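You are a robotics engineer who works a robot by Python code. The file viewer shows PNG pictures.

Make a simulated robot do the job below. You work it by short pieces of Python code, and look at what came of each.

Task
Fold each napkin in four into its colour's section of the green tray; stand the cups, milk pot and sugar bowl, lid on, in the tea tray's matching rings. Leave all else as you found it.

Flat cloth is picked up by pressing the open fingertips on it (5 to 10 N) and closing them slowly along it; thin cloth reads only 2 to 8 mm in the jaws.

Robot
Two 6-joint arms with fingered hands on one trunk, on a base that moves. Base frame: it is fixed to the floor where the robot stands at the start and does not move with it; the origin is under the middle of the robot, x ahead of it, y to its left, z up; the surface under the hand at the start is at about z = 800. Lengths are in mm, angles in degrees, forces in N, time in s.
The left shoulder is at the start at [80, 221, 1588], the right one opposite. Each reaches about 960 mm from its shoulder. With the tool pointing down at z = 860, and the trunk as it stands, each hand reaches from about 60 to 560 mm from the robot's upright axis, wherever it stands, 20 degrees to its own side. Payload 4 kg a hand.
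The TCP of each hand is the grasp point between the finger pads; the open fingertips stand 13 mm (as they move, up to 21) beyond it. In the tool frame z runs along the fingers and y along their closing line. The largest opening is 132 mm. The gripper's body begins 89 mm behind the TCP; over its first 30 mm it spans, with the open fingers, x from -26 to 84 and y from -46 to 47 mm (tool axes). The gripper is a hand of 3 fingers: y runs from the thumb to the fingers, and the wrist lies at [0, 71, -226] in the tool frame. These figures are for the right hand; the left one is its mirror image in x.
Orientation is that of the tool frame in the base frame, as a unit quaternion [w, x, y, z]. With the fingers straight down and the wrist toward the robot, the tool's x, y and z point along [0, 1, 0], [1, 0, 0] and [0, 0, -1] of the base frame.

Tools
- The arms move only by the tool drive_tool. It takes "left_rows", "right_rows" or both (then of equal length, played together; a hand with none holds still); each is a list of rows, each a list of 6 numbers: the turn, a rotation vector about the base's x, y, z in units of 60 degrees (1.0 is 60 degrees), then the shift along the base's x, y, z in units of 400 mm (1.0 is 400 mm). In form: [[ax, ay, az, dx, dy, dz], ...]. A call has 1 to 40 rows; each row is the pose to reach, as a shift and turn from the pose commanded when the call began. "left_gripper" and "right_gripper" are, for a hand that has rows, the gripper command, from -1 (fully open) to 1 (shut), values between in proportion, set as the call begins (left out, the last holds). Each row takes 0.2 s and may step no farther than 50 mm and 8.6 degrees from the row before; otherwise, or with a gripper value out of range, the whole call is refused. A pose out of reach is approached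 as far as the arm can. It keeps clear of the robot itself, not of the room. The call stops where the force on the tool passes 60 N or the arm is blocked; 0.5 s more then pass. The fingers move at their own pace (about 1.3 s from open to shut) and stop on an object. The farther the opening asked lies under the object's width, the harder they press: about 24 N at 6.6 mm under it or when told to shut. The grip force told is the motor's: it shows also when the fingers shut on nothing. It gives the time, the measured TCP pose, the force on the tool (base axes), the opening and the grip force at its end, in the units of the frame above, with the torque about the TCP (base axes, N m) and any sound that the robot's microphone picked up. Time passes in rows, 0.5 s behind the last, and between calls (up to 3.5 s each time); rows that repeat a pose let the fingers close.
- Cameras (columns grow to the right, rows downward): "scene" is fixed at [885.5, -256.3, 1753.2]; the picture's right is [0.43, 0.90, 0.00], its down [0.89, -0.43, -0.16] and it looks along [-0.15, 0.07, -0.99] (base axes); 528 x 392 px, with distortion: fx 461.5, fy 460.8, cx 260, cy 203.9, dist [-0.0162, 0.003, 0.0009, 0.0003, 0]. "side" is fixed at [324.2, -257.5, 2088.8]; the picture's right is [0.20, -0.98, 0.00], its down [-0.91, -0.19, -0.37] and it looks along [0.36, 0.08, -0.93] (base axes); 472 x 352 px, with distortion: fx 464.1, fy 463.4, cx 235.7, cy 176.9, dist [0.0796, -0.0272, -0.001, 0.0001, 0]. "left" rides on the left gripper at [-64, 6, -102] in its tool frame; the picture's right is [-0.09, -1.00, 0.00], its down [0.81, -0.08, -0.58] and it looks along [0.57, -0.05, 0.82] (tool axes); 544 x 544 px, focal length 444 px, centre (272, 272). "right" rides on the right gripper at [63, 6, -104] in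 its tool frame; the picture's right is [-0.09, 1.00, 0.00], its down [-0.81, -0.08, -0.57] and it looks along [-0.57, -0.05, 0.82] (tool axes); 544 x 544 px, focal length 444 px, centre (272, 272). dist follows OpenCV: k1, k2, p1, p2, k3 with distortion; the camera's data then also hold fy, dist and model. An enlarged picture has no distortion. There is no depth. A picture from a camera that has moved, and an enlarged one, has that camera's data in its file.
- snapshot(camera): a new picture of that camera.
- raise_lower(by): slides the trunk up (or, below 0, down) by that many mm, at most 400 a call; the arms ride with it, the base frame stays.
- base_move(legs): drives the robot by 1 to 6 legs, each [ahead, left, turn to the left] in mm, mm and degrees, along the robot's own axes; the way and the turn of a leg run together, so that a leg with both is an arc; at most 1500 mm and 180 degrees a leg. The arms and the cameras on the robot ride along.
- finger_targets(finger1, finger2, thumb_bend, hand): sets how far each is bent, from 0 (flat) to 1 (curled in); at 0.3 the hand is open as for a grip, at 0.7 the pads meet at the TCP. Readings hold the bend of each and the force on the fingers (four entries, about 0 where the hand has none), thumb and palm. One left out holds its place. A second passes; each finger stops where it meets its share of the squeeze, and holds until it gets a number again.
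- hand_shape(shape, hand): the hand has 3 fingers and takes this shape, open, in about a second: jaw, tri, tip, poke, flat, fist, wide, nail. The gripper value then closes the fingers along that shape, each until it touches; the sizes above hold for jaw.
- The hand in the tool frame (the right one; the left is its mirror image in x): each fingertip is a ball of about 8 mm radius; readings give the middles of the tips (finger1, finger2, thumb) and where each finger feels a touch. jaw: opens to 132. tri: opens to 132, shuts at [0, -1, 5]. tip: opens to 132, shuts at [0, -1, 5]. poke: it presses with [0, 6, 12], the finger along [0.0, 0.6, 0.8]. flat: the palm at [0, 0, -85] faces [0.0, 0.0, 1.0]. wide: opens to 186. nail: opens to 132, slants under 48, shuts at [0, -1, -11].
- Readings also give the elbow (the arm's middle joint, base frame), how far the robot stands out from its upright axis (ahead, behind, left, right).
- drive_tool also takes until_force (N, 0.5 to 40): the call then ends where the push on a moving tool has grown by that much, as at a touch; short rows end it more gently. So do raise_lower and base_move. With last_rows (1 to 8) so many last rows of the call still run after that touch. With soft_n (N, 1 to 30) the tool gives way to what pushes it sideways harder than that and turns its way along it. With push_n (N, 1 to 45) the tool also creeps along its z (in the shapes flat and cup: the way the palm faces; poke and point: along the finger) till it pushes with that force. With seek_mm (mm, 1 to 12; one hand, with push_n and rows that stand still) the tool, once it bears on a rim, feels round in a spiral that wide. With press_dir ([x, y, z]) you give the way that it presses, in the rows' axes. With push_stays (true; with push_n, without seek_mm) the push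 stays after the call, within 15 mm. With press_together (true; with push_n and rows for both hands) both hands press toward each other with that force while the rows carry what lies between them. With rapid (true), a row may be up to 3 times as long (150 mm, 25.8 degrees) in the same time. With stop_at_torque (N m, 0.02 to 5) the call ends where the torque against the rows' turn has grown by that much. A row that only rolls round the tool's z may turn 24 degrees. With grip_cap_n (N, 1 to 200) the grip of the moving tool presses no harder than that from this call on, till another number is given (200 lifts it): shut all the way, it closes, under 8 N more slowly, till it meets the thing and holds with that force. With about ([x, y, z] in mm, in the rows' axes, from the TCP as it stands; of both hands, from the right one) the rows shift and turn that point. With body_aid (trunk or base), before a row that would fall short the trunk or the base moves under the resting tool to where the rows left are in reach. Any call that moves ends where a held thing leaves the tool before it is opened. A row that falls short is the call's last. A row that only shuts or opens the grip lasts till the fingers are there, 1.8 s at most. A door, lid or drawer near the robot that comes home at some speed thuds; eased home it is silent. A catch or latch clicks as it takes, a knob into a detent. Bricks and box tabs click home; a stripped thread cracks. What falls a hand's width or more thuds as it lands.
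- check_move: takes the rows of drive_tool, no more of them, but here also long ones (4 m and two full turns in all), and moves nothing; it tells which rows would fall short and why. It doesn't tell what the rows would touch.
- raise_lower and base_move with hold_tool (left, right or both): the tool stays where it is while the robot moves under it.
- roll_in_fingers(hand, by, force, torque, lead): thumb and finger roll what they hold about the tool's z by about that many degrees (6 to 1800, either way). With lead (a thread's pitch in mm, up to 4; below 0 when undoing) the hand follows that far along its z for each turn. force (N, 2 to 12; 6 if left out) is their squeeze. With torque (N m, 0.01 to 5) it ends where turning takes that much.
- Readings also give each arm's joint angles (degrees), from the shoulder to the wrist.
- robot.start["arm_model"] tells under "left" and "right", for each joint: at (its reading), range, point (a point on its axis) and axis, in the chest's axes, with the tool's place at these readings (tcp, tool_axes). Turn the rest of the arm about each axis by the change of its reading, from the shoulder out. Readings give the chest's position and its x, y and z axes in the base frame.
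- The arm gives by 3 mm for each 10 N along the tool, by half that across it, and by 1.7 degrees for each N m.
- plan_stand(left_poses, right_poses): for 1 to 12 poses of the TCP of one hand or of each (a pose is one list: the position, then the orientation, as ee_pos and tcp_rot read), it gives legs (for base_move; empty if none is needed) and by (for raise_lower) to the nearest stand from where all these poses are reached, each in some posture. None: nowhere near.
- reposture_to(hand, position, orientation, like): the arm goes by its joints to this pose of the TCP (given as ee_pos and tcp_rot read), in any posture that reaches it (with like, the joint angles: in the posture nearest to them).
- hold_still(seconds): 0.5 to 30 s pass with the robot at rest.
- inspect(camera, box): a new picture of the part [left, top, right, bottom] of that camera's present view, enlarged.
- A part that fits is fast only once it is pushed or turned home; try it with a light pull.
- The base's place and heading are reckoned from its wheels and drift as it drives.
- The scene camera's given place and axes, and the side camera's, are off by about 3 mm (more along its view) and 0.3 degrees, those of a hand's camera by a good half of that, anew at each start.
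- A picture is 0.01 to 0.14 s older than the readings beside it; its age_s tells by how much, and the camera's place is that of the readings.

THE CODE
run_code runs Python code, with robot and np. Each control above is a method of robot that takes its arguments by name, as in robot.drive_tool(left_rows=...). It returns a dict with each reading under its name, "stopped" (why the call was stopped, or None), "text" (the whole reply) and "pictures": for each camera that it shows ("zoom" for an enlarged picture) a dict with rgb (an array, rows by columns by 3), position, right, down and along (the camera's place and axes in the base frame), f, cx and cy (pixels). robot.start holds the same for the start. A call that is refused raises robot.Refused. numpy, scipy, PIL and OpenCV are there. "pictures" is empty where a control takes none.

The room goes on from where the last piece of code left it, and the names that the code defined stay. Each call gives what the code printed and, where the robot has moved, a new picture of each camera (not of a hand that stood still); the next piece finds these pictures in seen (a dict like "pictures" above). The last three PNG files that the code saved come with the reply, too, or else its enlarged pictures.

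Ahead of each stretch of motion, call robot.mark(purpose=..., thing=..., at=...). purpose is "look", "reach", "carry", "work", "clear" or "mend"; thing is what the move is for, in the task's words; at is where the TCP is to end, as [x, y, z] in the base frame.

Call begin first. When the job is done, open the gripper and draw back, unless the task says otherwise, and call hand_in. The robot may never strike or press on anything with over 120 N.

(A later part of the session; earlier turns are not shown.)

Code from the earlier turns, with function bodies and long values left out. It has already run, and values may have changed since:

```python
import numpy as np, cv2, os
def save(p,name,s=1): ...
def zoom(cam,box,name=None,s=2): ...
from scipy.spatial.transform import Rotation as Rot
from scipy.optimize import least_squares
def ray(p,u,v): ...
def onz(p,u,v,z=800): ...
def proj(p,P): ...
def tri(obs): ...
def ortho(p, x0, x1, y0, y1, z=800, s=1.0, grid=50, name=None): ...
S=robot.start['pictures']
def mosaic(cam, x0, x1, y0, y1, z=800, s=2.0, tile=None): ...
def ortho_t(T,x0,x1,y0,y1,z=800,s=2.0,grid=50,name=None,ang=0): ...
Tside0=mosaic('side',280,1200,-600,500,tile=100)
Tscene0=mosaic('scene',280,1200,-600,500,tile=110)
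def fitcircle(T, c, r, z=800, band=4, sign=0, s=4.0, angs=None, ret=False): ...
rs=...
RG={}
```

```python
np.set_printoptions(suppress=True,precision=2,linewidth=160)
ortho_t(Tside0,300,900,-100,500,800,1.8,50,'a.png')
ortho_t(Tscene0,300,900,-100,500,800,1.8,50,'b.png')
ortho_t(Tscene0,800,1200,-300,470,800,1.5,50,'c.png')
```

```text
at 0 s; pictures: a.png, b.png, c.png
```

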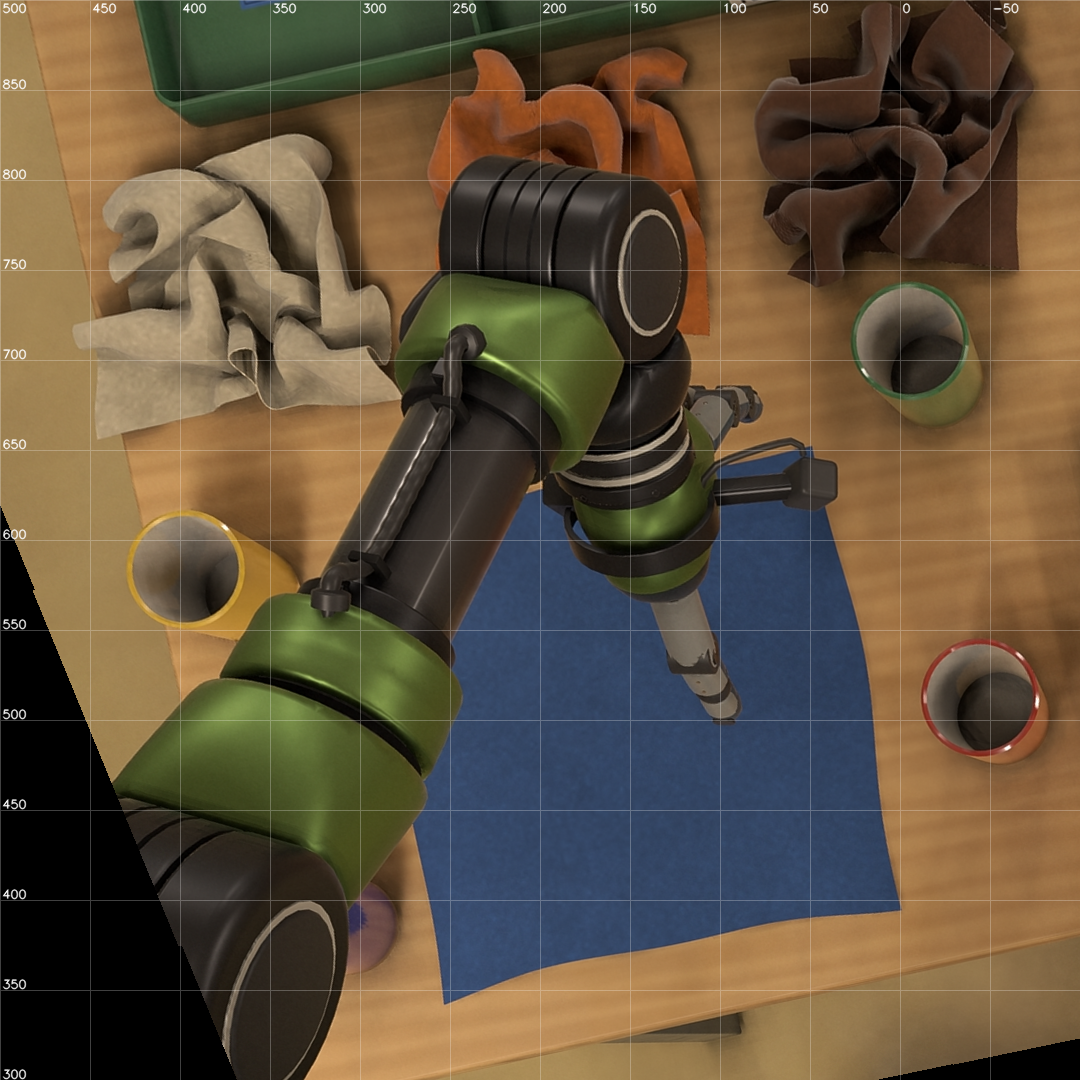

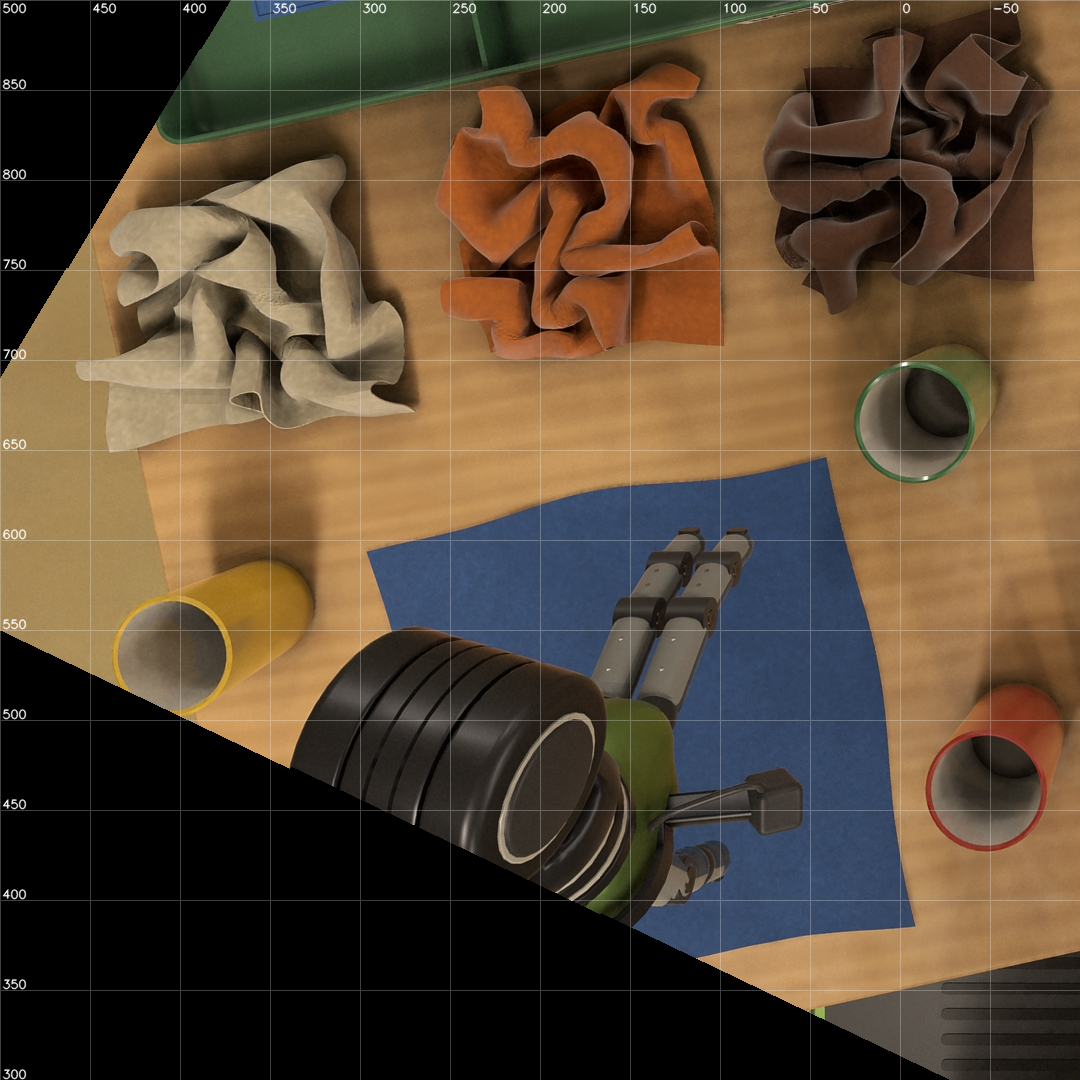

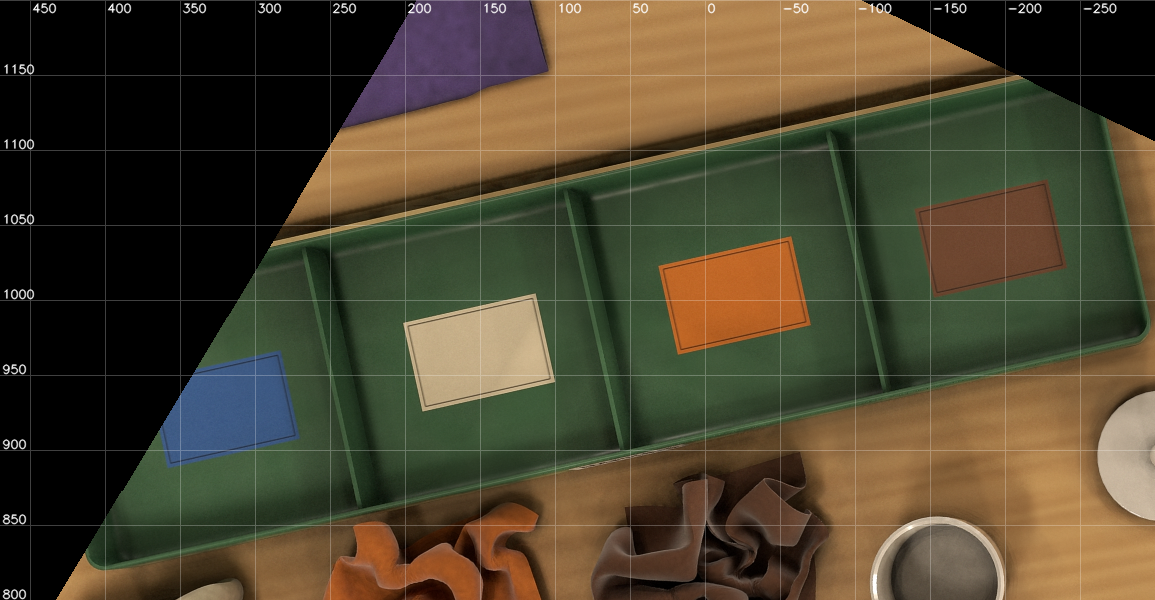

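```python
def o2(u,v,x1,y1,s): return (x1-v/s,y1-u/s)
obs=[] # cam, name, xy at z=800
for n,uv in dict(bA=(811,447),bNR=(901,910),oc=(710,335),brc=(1019,269),cc=(97,439),cc2=(401,400)).items(): obs.append(('side',n,o2(*uv,900,500,1.8)))
for n,uv in dict(bA=(826,457),bB=(367,551),bNR=(915,926),oc=(724,346),brc=(1034,281),cc=(109,452),cc2=(416,411)).items(): obs.append(('scene',n,o2(*uv,900,500,1.8)))
for n,uv in dict(bA=(813,265),bB=(355,359),cc=(89,258),cc2=(401,216)).items(): obs.append(('left',n,o2(*uv,800,500,1.8)))
obs+= [('right','Rpurple',fitcircle([S['right']],(561,-460),36,band=2,angs=np.arange(60,300,4))[:2]),('right','tc',(480.5,-551.2)),('scene','tc',(473.5,-562.8))]
for k,(a,b) in RG.items(): obs+=[('side','R'+k,a[:2]),('scene','R'+k,b[:2])]
Ls=[(646,257),(779,229),(797,316),(666,345),(392,313),(524,285),(543,372),(411,401),(903,201),(1033,173),(1050,260),(920,288),(269,342),(287,429),(157,458)]
Lc=[(659,266),(791,237),(810,324),(678,354),(403,323),(535,294),(555,381),(423,411),(916,208),(1047,181),(1066,267),(933,297),(279,351),(298,438),(167,467)]
for i,(a,b) in enumerate(zip(Ls,Lc)): obs+=[('side','L%d'%i,o2(*a,1200,470,1.5)),('scene','L%d'%i,o2(*b,1200,470,1.5))]
names=sorted({o[1] for o in obs}); cams=['side','scene','left','right']
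def unpack(q):
    C={c:(q[6*i:6*i+3],q[6*i+3:6*i+6]) for i,c in enumerate(cams)}
    zt,zr,zl,zc,zc2=q[24:29]; P={}
    for i,n in enumerate(names):
        z=zr if n[0]=='R' else zl if n[0]=='L' else zt if n=='tc' else zc if n=='cc' else zc2 if n=='cc2' else zt+1
        P[n]=np.array([*q[29+2*i:31+2*i],z])
    return C,P
def res(q):
    C,P=unpack(q);r=[]
    for c,n,xy in obs:
        o=S[c]['position'];d=np.array([*xy,800.])-o
        d=Rot.from_rotvec(np.radians(C[c][0])).apply(d);o=o+C[c][1]
        X=o+d*(P[n][2]-o[2])/d[2]; r+=list((X-P[n])[:2]/(.25 if n[0]=='R' and c!='right' else .6))
    for c in cams:
        k=1 if c in('side','scene') else .55
        r+=list(C[c][0]/(.25*k))+list(C[c][1]/(2.5*k))
    r.append((q[24]-800)/4)
    return np.array(r)
q0=np.zeros(29+2*len(names));q0[24:29]=800
for i,n in enumerate(names): q0[29+2*i:31+2*i]=[o[2] for o in obs if o[1]==n][0]
f=least_squares(res,q0);C,P=unpack(f.x)
print(C,f.x[24:29],np.sqrt(np.mean(f.fun**2)))
cov=np.linalg.inv(f.jac.T@f.jac);print(np.sqrt(np.diag(cov))[24:])
for n in names: print(n,P[n])
```

```text
{'side': (array([-0.02, -0.03, -0.08]), array([-1.37, -0.49,  2.32])), 'scene': (array([ 0.34, -0.21, -0.07]), array([ 0.91,  2.36, -4.66])), 'left': (array([ 0.04,  0.03, -0.04]), array([-0.46,  0.11,  0.48])), 'right': (array([-0.02, -0.03, -0.01]), array([ 0.6 , -0.67,  0.16]))} [800.63 814.35 805.52 804.46 802.87] 0.41360678881938057
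[1.68 1.65 1.9  1.82 1.82 1.71 1.53 1.72 1.46 1.68 1.37 1.63 1.37 1.79 1.86 1.69 1.79 1.76 1.96 1.61 1.39 1.6  1.46 1.75 1.73 1.72 1.61 1.62 1.54 1.65 1.66
 1.74 1.43 1.78 1.43 1.16 1.14 1.13 1.08 1.22 1.2  1.1  1.1  1.2  1.13 1.11 1.1  1.25 1.21 1.45 1.79 1.25 1.3  1.31 1.22 1.62 1.96 1.45 1.69 1.36 1.38 1.3
 1.53]
L0 [1026.46   36.42  805.52]
L1 [1045.22  -51.51  805.52]
L10 [1024.7  -232.48  805.52]
L11 [1005.62 -145.31  805.52]
L12 [970.44 287.83 805.52]
L13 [912.69 275.54 805.52]
L14 [893.55 362.28 805.52]
L2 [987.51 -63.73 805.52]
L3 [968.07  23.52 805.52]
L4 [989.24 205.76 805.52]
L5 [1008.01  118.09  805.52]
L6 [950.28 105.17 805.52]
L7 [930.83 192.83 805.52]
L8 [1063.98 -134.1   805.52]
L9 [1082.07 -220.62  805.52]
Rgreen [ 537.11 -369.29  814.35]
Rgrey [ 619.79 -233.37  814.35]
Rpurple [ 556.4  -457.24  814.35]
Rred [ 498.45 -193.55  814.35]
Rwhite [ 649.9  -370.06  814.35]
Ryellow [ 517.75 -281.39  814.35]
bA [651.85  48.08 801.63]
bB [600.14 301.98 801.63]
bNR [393.89  -1.47 801.63]
brc [749.84 -67.44 801.63]
cc [655.43 443.52 804.46]
cc2 [677.99 274.86 802.87]
oc [713.67 104.25 801.63]
tc [ 481.21 -551.6   800.63]
at 0 s; pictures: none, as the robot has not moved
```

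```python
CAL={c:C[c] for c in ('side','scene')}
RINGS={n[1:]:P[n].copy() for n in names if n[0]=='R'}
def fix(p,cam):
    if cam not in CAL or p.get('fixed'): return p
    R=Rot.from_rotvec(np.radians(CAL[cam][0])); q=dict(p)
    for k in('right','down','along'): q[k]=R.apply(p[k])
    q['position']=np.array(p['position'])+CAL[cam][1]; q['fixed']=True
    return q
Tside0=[fix(p,'side') for p in Tside0];Tscene0=[fix(p,'scene') for p in Tscene0]
_zoom=zoom
def zoom(cam,box,name=None,s=2): return fix(_zoom(cam,box,name,s),cam)
S={k:fix(v,k) for k,v in S.items()}
def rimfit(a,b,ra,rb,angs=(None,None),band=3):
    A=fitcircle(Tside0,a,ra,band=band,angs=angs[0]);B=fitcircle(Tscene0,b,rb,band=band,angs=angs[1])
    oa=S['side']['position'];ob=S['scene']['position']
    def at(o,c,z): t=(z-o[2])/(800-o[2]); return o[:2]+(c[:2]-o[:2])*t,c[2]*t
    f=least_squares(lambda z:at(oa,A,z[0])[0]-at(ob,B,z[0])[0],[850.])
    z=f.x[0]; return z.round(1),at(oa,A,z),at(ob,B,z),A[3],B[3]
print('red',rimfit((512,-45.5),(468,-40),32.5,33.5))
print('green',rimfit((711,-6),(672,-1),32.5,33.5))
print('yellow',rimfit((583,396),(543,412),32.5,33.5,(None,np.arange(-110,70,4))))
print('bowl',rimfit((842,-148),(817,-147),43.5,44.5))
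print('pot',rimfit((966,-407),(928,-411),29.5,30.5))
print('lid',rimfit((904,-296),(902,-296),43,43.5))
print('knob',rimfit((912,-296),(902,-296.5),7,7,band=1.5))
for nm,c in (('a',(830,-150)),('b',(915,-350))):
    w=110 if nm=='b' else 80
    ims=[ortho_t(T,c[0]-80,c[0]+80,c[1]-w,c[1]+w,800.6,3,20) for T in (Tside0,Tscene0)]
    save(np.hstack(ims),nm+'.png')
ims=[np.hstack([ortho_t(T,c[0]-70,c[0]+70,c[1]-70,c[1]+70,800.6,3,20) for c in ((495,-55),(685,-15),(560,380))]) for T in (Tside0,Tscene0)]
save(np.vstack(ims),'c.png')
```

```text
red (np.float64(873.2), (array([500.02, -57.14]), np.float64(29.458342667162444)), (array([500.05, -56.88]), np.float64(30.99626254452317)), np.float64(0.45), np.float64(0.05))
green (np.float64(873.8), (array([688.7, -20.9]), np.float64(28.049264730987286)), (array([688.58, -21.74]), np.float64(29.48228484368643)), np.float64(0.09), np.float64(0.39))
yellow (np.float64(873.5), (array([570.55, 358.04]), np.float64(29.517973459422898)), (array([571.22, 359.98]), np.float64(28.33932939485195)), np.float64(0.33), np.float64(0.35))
bowl (np.float64(855.9), (array([ 819.85, -153.48]), np.float64(41.9892833909462)), (array([ 819.86, -153.36]), np.float64(42.01802645311479)), np.float64(0.07), np.float64(0.01))
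pot (np.float64(888.3), (array([ 922.54, -397.61]), np.float64(26.42106758485996)), (array([ 922.54, -397.64]), np.float64(26.700303100072464)), np.float64(0.16), np.float64(0.2))
lid (np.float64(809.5), (array([ 900.32, -296.41]), np.float64(42.84148862865965)), (array([ 900.32, -296.48]), np.float64(42.8749492140879)), np.float64(0.1), np.float64(0.08))
knob (np.float64(824.4), (array([ 900.39, -296.63]), np.float64(8.35877384621639)), (array([ 900.38, -296.37]), np.float64(8.670758008140758)), np.float64(0.14), np.float64(0.1))
at 0 s; pictures: a.png, b.png, c.png
```

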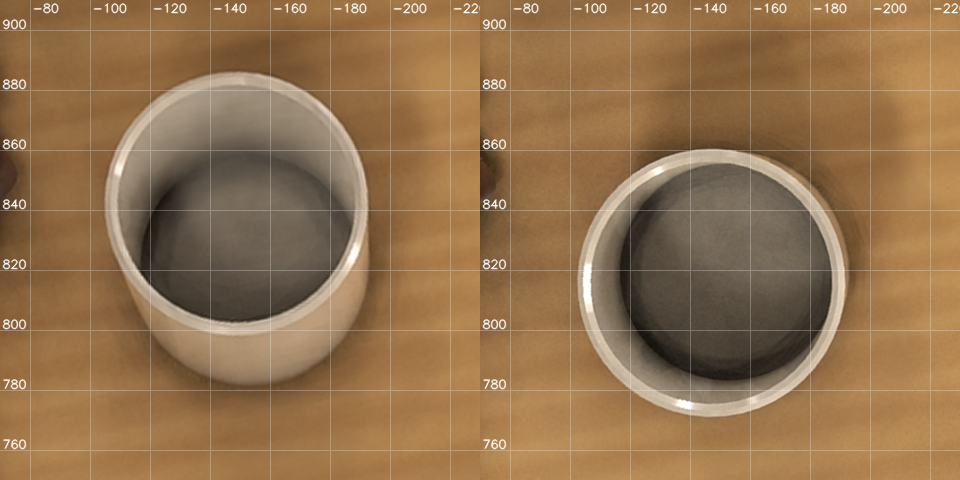

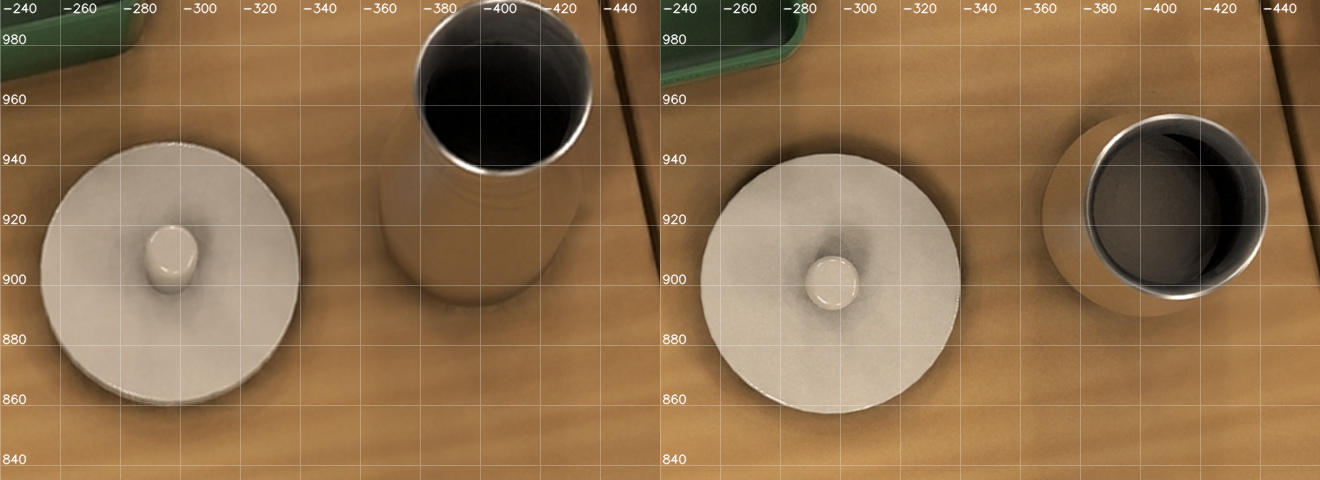

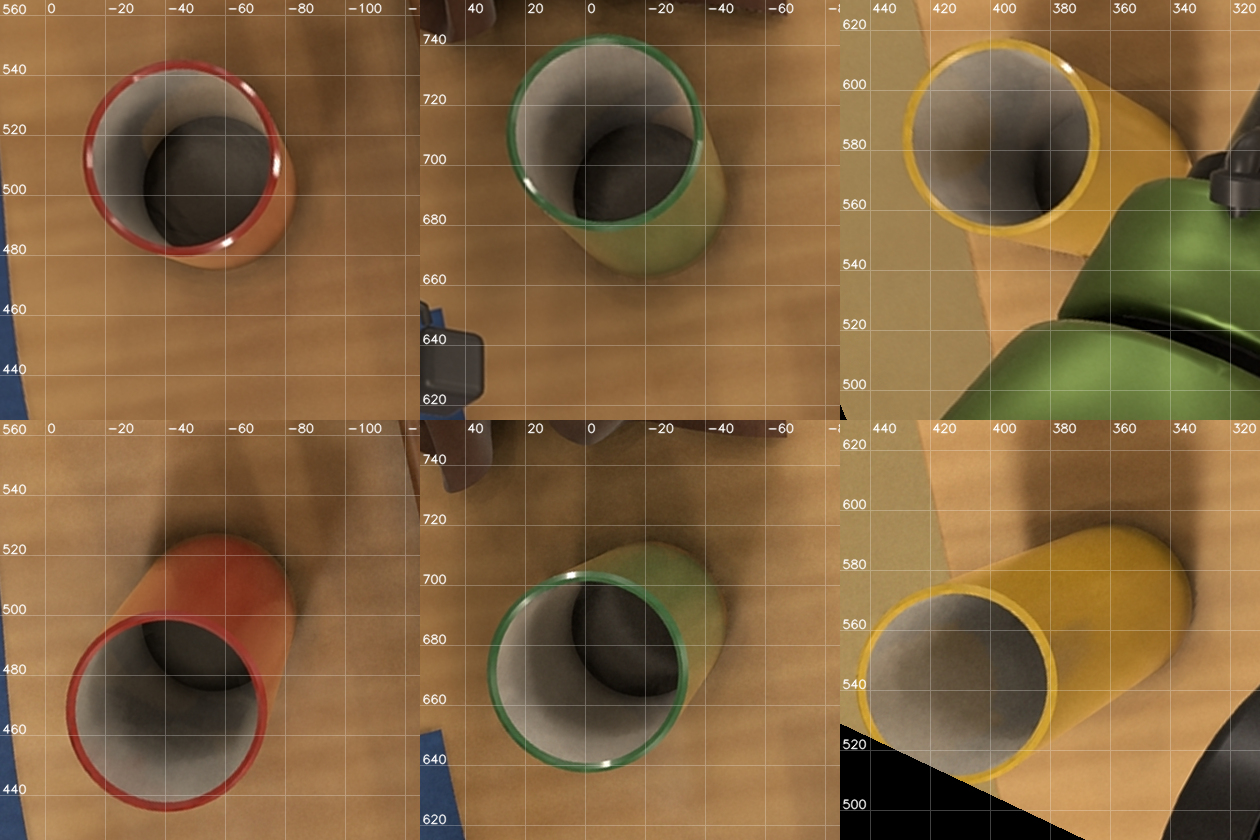

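```python
AM=robot.start['arm_model']
def fk_chest(hand,q,full=False):
    m=AM[hand];R=np.eye(3);t=np.zeros(3);pts=[]
    for i in range(7):
        a=np.array(m['axis'][i]);p=np.array(m['point'][i]);pts.append(R@p+t)
        if not a.any(): continue
        Ri=Rot.from_rotvec(a/np.linalg.norm(a)*np.radians(q[i]-m['at'][i])).as_matrix()
        t=t+R@(p-Ri@p);R=R@Ri
    T=np.array(m['tool_axes']).T;U,_,Vt=np.linalg.svd(T);T=U@Vt
    if full: return R@np.array(m['tcp'])+t,R@T,pts
    return R@np.array(m['tcp'])+t,R@T
TA=12.2
RT=Rot.from_euler('z',TA,degrees=True).as_matrix()
def t2b(p): return RT@np.array(p,float)
def b2t(p): return RT.T@np.array(p,float)
R0=np.array([[0,1,0],[1,0,0],[0,0,-1.]])
def rz(a): return Rot.from_euler('z',a,degrees=True).as_matrix()
def ry(a): return Rot.from_euler('y',a,degrees=True).as_matrix()
def rx(a): return Rot.from_euler('x',a,degrees=True).as_matrix()
IDX=[0,1,3,4,5,6]
def ik_chest(hand,p,R,q0=None):
    m=AM[hand];q0=np.array(m['at'] if q0 is None else q0,float)
    lo=np.array([m['range'][i][0] for i in IDX]);hi=np.array([m['range'][i][1] for i in IDX])
    def r(x):
        q=q0.copy();q[IDX]=x;P,Q=fk_chest(hand,q)
        return np.r_[P-p,Rot.from_matrix(Q@R.T).as_rotvec()*200]
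    f=least_squares(r,np.clip(q0[IDX],lo+.01,hi-.01),bounds=(lo,hi),max_nfev=40)
    q=q0.copy();q[IDX]=f.x
    return q,np.linalg.norm(f.fun)
for h in('left','right'):
    pts=np.array(AM[h]['point']);print(np.linalg.norm(pts[3]-pts[1]),np.linalg.norm(pts[5]-pts[3]))
for n,p in dict(red=(500,-57,0),green=(688.7,-21.3,0),yellow=(571,359,0),purple=(385,305,0),bowl=(819.9,-153.4,0),pot=(922.5,-397.6,0),lid=(900.3,-296.4,0),bA=(651.85,48.08,0),bB=(600.1,302,0),bNR=(393.9,-1.5,0),bNL=(342,252.5,0),tc=(481.2,-551.6,0)).items(): print(n,b2t(p))
zoom('scene',[120,0,300,110],'a.png')
zoom('side',[0,270,260,352],'b.png')
ortho_t(Tside0,330,1120,-700,330,800.6,1.2,50,'c.png',ang=TA)
```

```text
376.9534984583642 344.09100540409366
376.8652942365482 344.1341162977015
red [ 476.66 -161.38    0.  ]
green [ 668.65 -166.36    0.  ]
yellow [633.97 230.23   0.  ]
purple [440.76 216.75   0.  ]
bowl [ 768.97 -323.2     0.  ]
pot [ 817.64 -583.57    0.  ]
lid [ 817.33 -479.96    0.  ]
bA [647.29 -90.76   0.  ]
bB [650.37 168.36   0.  ]
bNR [384.69 -84.71   0.  ]
bNL [387.64 174.52   0.  ]
tc [ 353.77 -640.83    0.  ]
at 0 s; pictures: a.png, b.png, c.png
```

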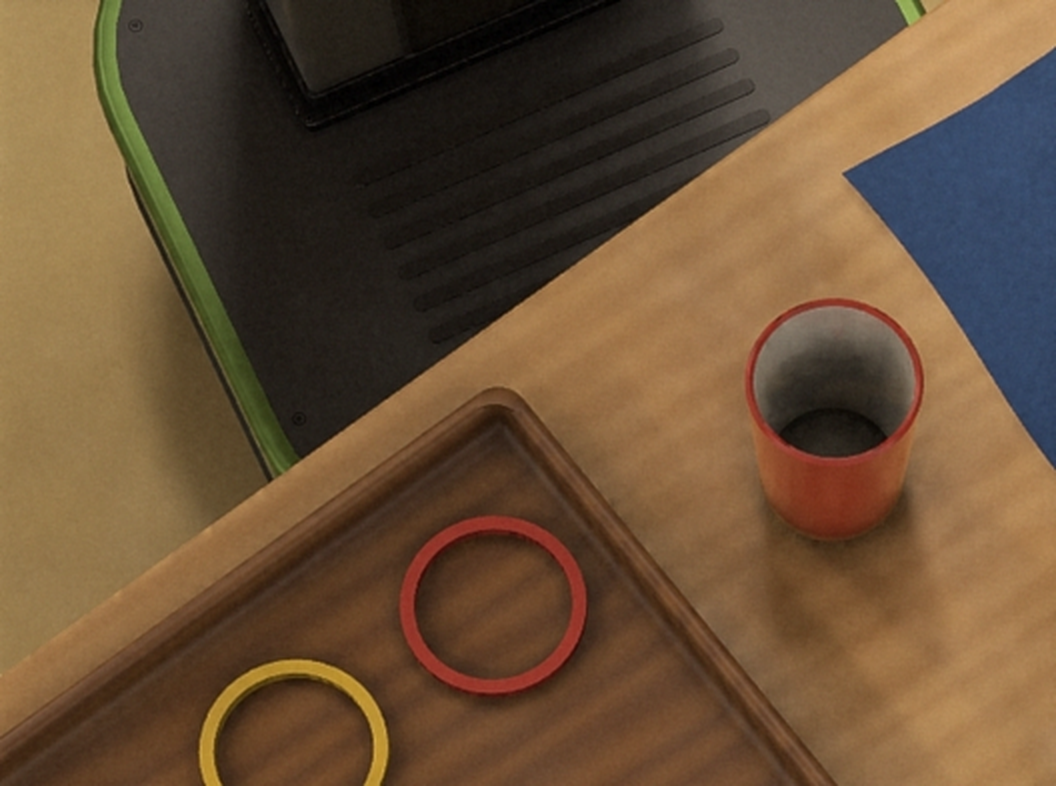

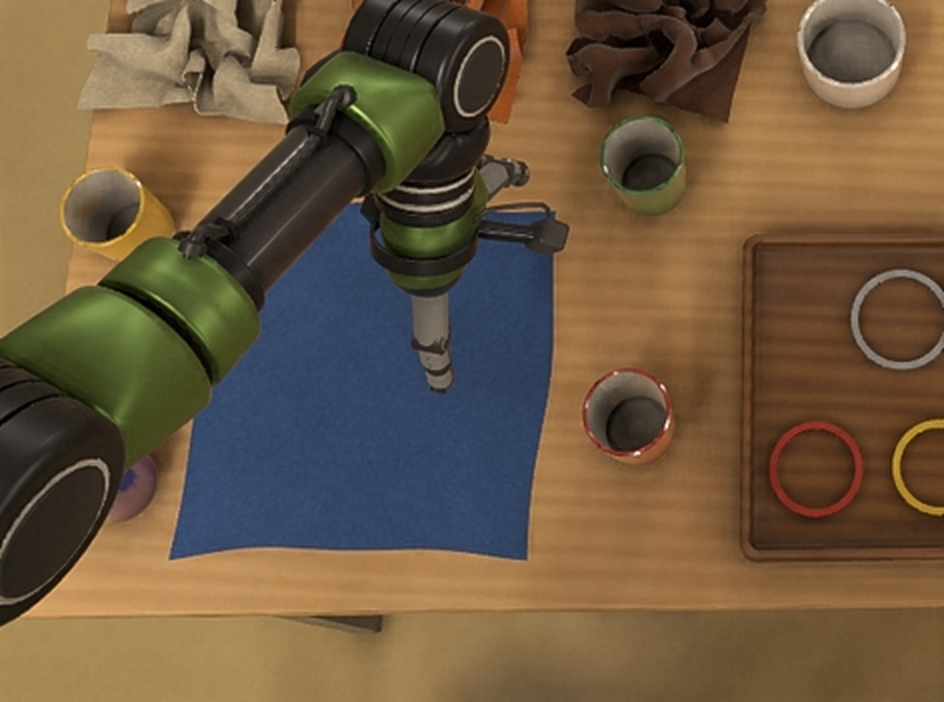

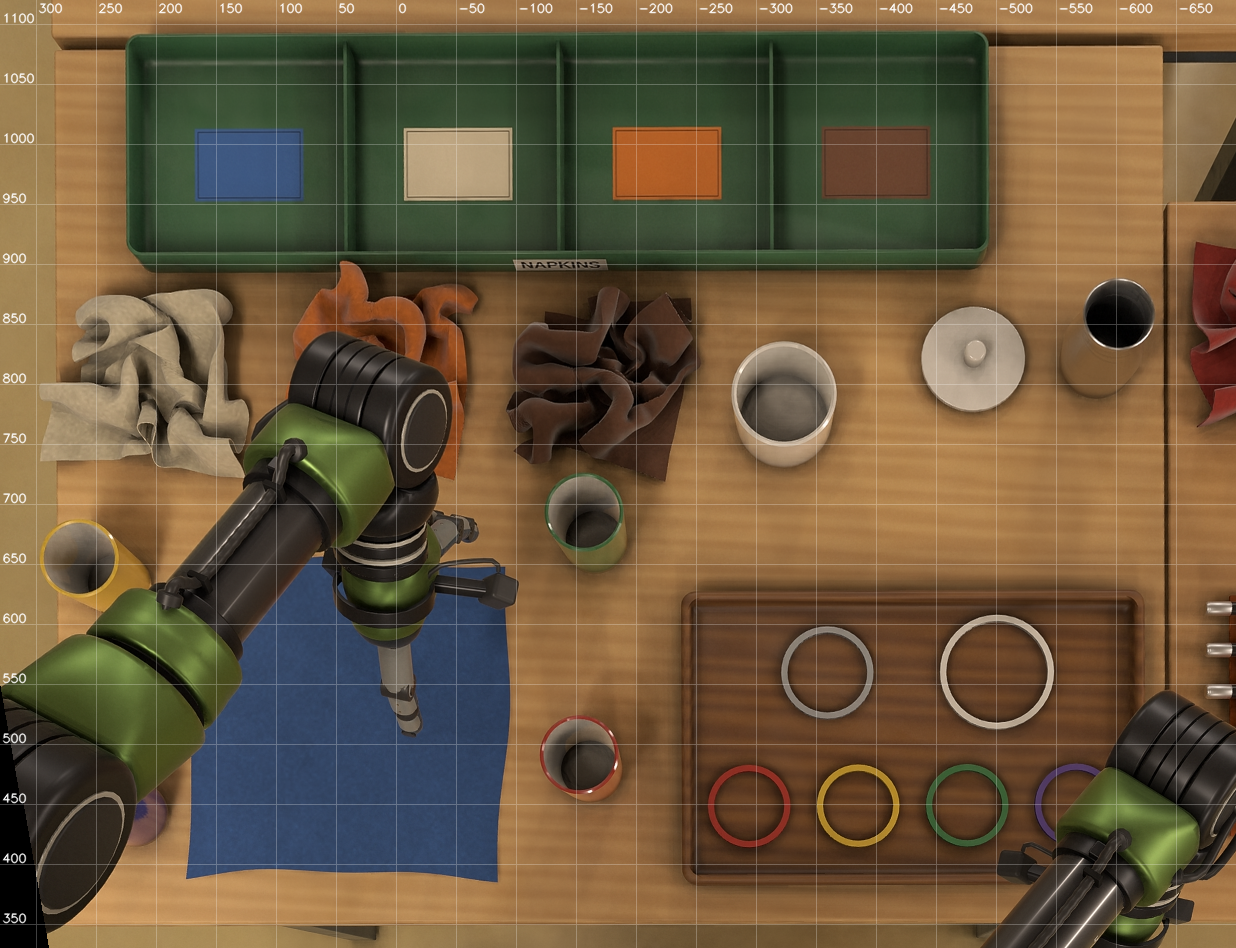

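```python
p=zoom('scene',[120,0,300,110])
for z in (150,200,250,300,350):
    print(z,[onz(p,u/2,v/2,z)[:2] for u,v in ((312,128),(620,0),(285,470),(915,18),(100,110),(300,418),(135,25))])
q=zoom('side',[0,270,260,352])
for z in (0,30): print([b2t(onz(q,u/2,v/2,z)) for u,v in ((380,631),(380,618),(275,617))])
def reach(hand,uvz,Rt,base,dz,q0=None):
    # table-frame pose, base (u,v) squared to the table, trunk lowered by dz
    pc=np.array(uvz,float)-np.array([base[0]+2.5,base[1],1587.4-dz-3])
    return ik_chest(hand,pc,Rt,q0)
def Rt(hand,yaw=0,tilt=0,roll=0):
    # yaw: + turns fingers outward; tilt: + tips point forward; roll: + tips point inward
    s=1 if hand=='left' else -1
    return ry(-tilt)@rx(-s*roll)@rz(s*yaw)@R0
for dz in (0,150,300):
  for yaw,tilt in ((0,0),(45,0),(90,0),(-45,0),(-90,0),(135,0),(-135,0),(0,30),(0,45),(90,30)):
    ok=[];q0=[0,30,0,50,0,-100,yaw*0.8]
    q0=np.array(q0,float)
    best=None
    for sg in (1,-1):
        q,e=ik_chest('left',np.array([400,150,813-1587+dz]),Rt('left',yaw,tilt),[0,30,0,50,0,-90,sg*yaw])
        if best is None or e<best[1]: best=(q,e)
    q=best[0]
    for rng in (range(400,950,25),range(400,0,-25)):
        qq=q.copy()
        for x in rng:
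            qq,e=ik_chest('left',np.array([x,150,813-1587+dz]),Rt('left',yaw,tilt),qq)
            if e<1: ok.append(x)
    print(dz,yaw,tilt,(min(ok),max(ok)) if ok else None,q.round(0))
```

```text
150 [array([-119.88, -121.75]), array([-116.65,   95.03]), array([  86.21, -231.58]), array([-23.1 , 262.44]), array([-189.78, -239.69]), array([  58.41, -208.99]), array([-235.03, -195.77])]
200 [array([ -88.4 , -125.89]), array([-85.28,  84.11]), array([ 111.24, -232.28]), array([  5.35, 246.29]), array([-156.12, -240.13]), array([  84.3, -210.4]), array([-199.95, -197.59])]
250 [array([ -56.93, -130.02]), array([-53.9,  73.2]), array([ 136.26, -232.98]), array([ 33.8 , 230.14]), array([-122.46, -240.58]), array([ 110.2, -211.8]), array([-164.88, -199.41])]
300 [array([ -25.45, -134.16]), array([-22.53,  62.28]), array([ 161.29, -233.68]), array([ 62.25, 213.99]), array([ -88.8 , -241.02]), array([ 136.1 , -213.21]), array([-129.8 , -201.23])]
350 [array([   6.02, -138.29]), array([ 8.84, 51.37]), array([ 186.32, -234.37]), array([ 90.7 , 197.83]), array([ -55.14, -241.47]), array([ 162.  , -214.61]), array([ -94.72, -203.05])]
[array([384.15, 225.84,   0.  ]), array([398.47, 227.17,   0.  ]), array([400.74, 349.  ,   0.  ])]
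[array([382.39, 218.  ,  30.  ]), array([396.5 , 219.32,  30.  ]), array([398.74, 339.4 ,  30.  ])]
0 0 0 (25, 450) [ -10.   12.    0.   51.    7. -102.    9.]
0 45 0 (25, 475) [ -3.   7.   0.  58.  29. -93.  43.]
0 90 0 (25, 525) [ -0.  -2.   0.  68.  42. -72.  74.]
0 -45 0 (25, 475) [ -18.   10.    0.   53.  -17. -100.  -24.]
0 -90 0 (50, 500) [-24.   3.   0.  62. -36. -85. -57.]
0 135 0 (25, 575) [ -5.  -9.   0.  75.  39. -41. 115.]
0 -135 0 (100, 575) [-24.  -6.   0.  72. -45. -59. -90.]
0 0 30 (125, 575) [-15.  -9.   0.  76.   3. -77.  14.]
0 0 45 (175, 625) [-19. -15.   0.  77.  -2. -58.  20.]
0 90 30 (25, 600) [ -0. -16.   0.  75.  60. -48.  41.]
150 0 0 (25, 600) [ -11.   -5.    0.   94.    8. -115.   14.]
150 45 0 (25, 625) [  -4.   -2.    0.   94.   32. -115.   58.]
150 90 0 (25, 675) [ -0.  -9.   0. 101.  40. -92.  92.]
150 -45 0 (25, 600) [ -16.   -4.    0.   94.  -20. -115.  -35.]
150 -90 0 (225, 650) [ -24.   -4.    0.   97.  -38. -107.  -73.]
150 135 0 (75, 725) [ -5. -16.   0. 108.  28. -62. 133.]
150 -135 0 (125, 700) [ -24.  -12.    0.  105.  -38.  -79. -108.]
150 0 30 (125, 725) [ -15.  -15.    0.  108.    3. -102.   15.]
150 0 45 (175, 750) [-19. -23.   0. 110.  -2. -82.  19.]
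150 90 30 (125, 750) [ -0. -25.   0. 109.  46. -63.  65.]
300 0 0 (675, 675) [ -13.  -17.    0.  126.   10. -115.   19.]
300 45 0 (700, 700) [  -7.  -10.    0.  123.   36. -115.   73.]
300 90 0 (200, 750) [  -0.   -5.    0.  123.   43. -111.  109.]
300 -45 0 None [ -14.  -15.    0.  125.  -23. -115.  -46.]
300 -90 0 (575, 725) [ -22.   -6.    0.  122.  -43. -115.  -90.]
300 135 0 (250, 800) [ -5. -13.   0. 130.  25. -86. 145.]
300 -135 0 (200, 775) [ -24.   -9.    0.  127.  -37.  -99. -124.]
300 0 30 (700, 800) [ -15.  -18.    0.  132.    2. -115.   16.]
300 0 45 (225, 850) [ -19.  -22.    0.  134.   -2. -108.   18.]
300 90 30 (200, 850) [ -0. -25.   0. 134.  40. -82.  83.]
at 0 s; pictures: 070_zoom.png, 071_zoom.png
```

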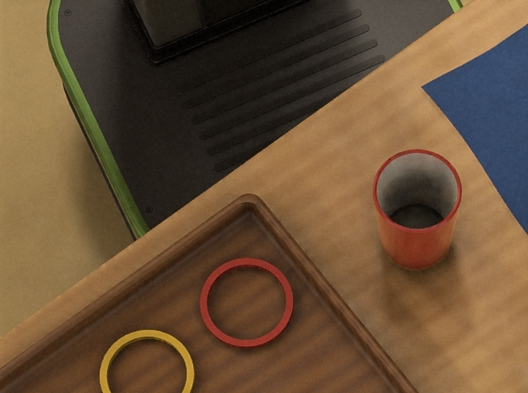

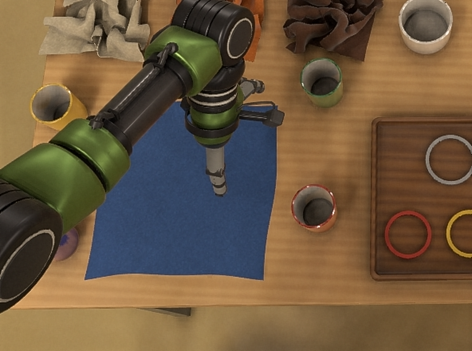

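```python
def tview(T,u0,u1,v0,v1,z=800.6,s=3,grid=20,name=None): return ortho_t(T,u0,u1,v0,v1,z,s,grid,name,ang=TA)
def gam(im,g=.6): return (255*(im/255.)**g).astype(np.uint8)
for nm,(v0,v1),g in (('a',(100,320),1),('b',(-100,120),.9),('c',(-280,-60),.55)):
    save(gam(np.hstack([tview(T,690,910,v0,v1,805,3.4) for T in (Tside0,Tscene0)]),g),nm+'.png')
```

```text
at 0 s; pictures: a.png, b.png, c.png
```

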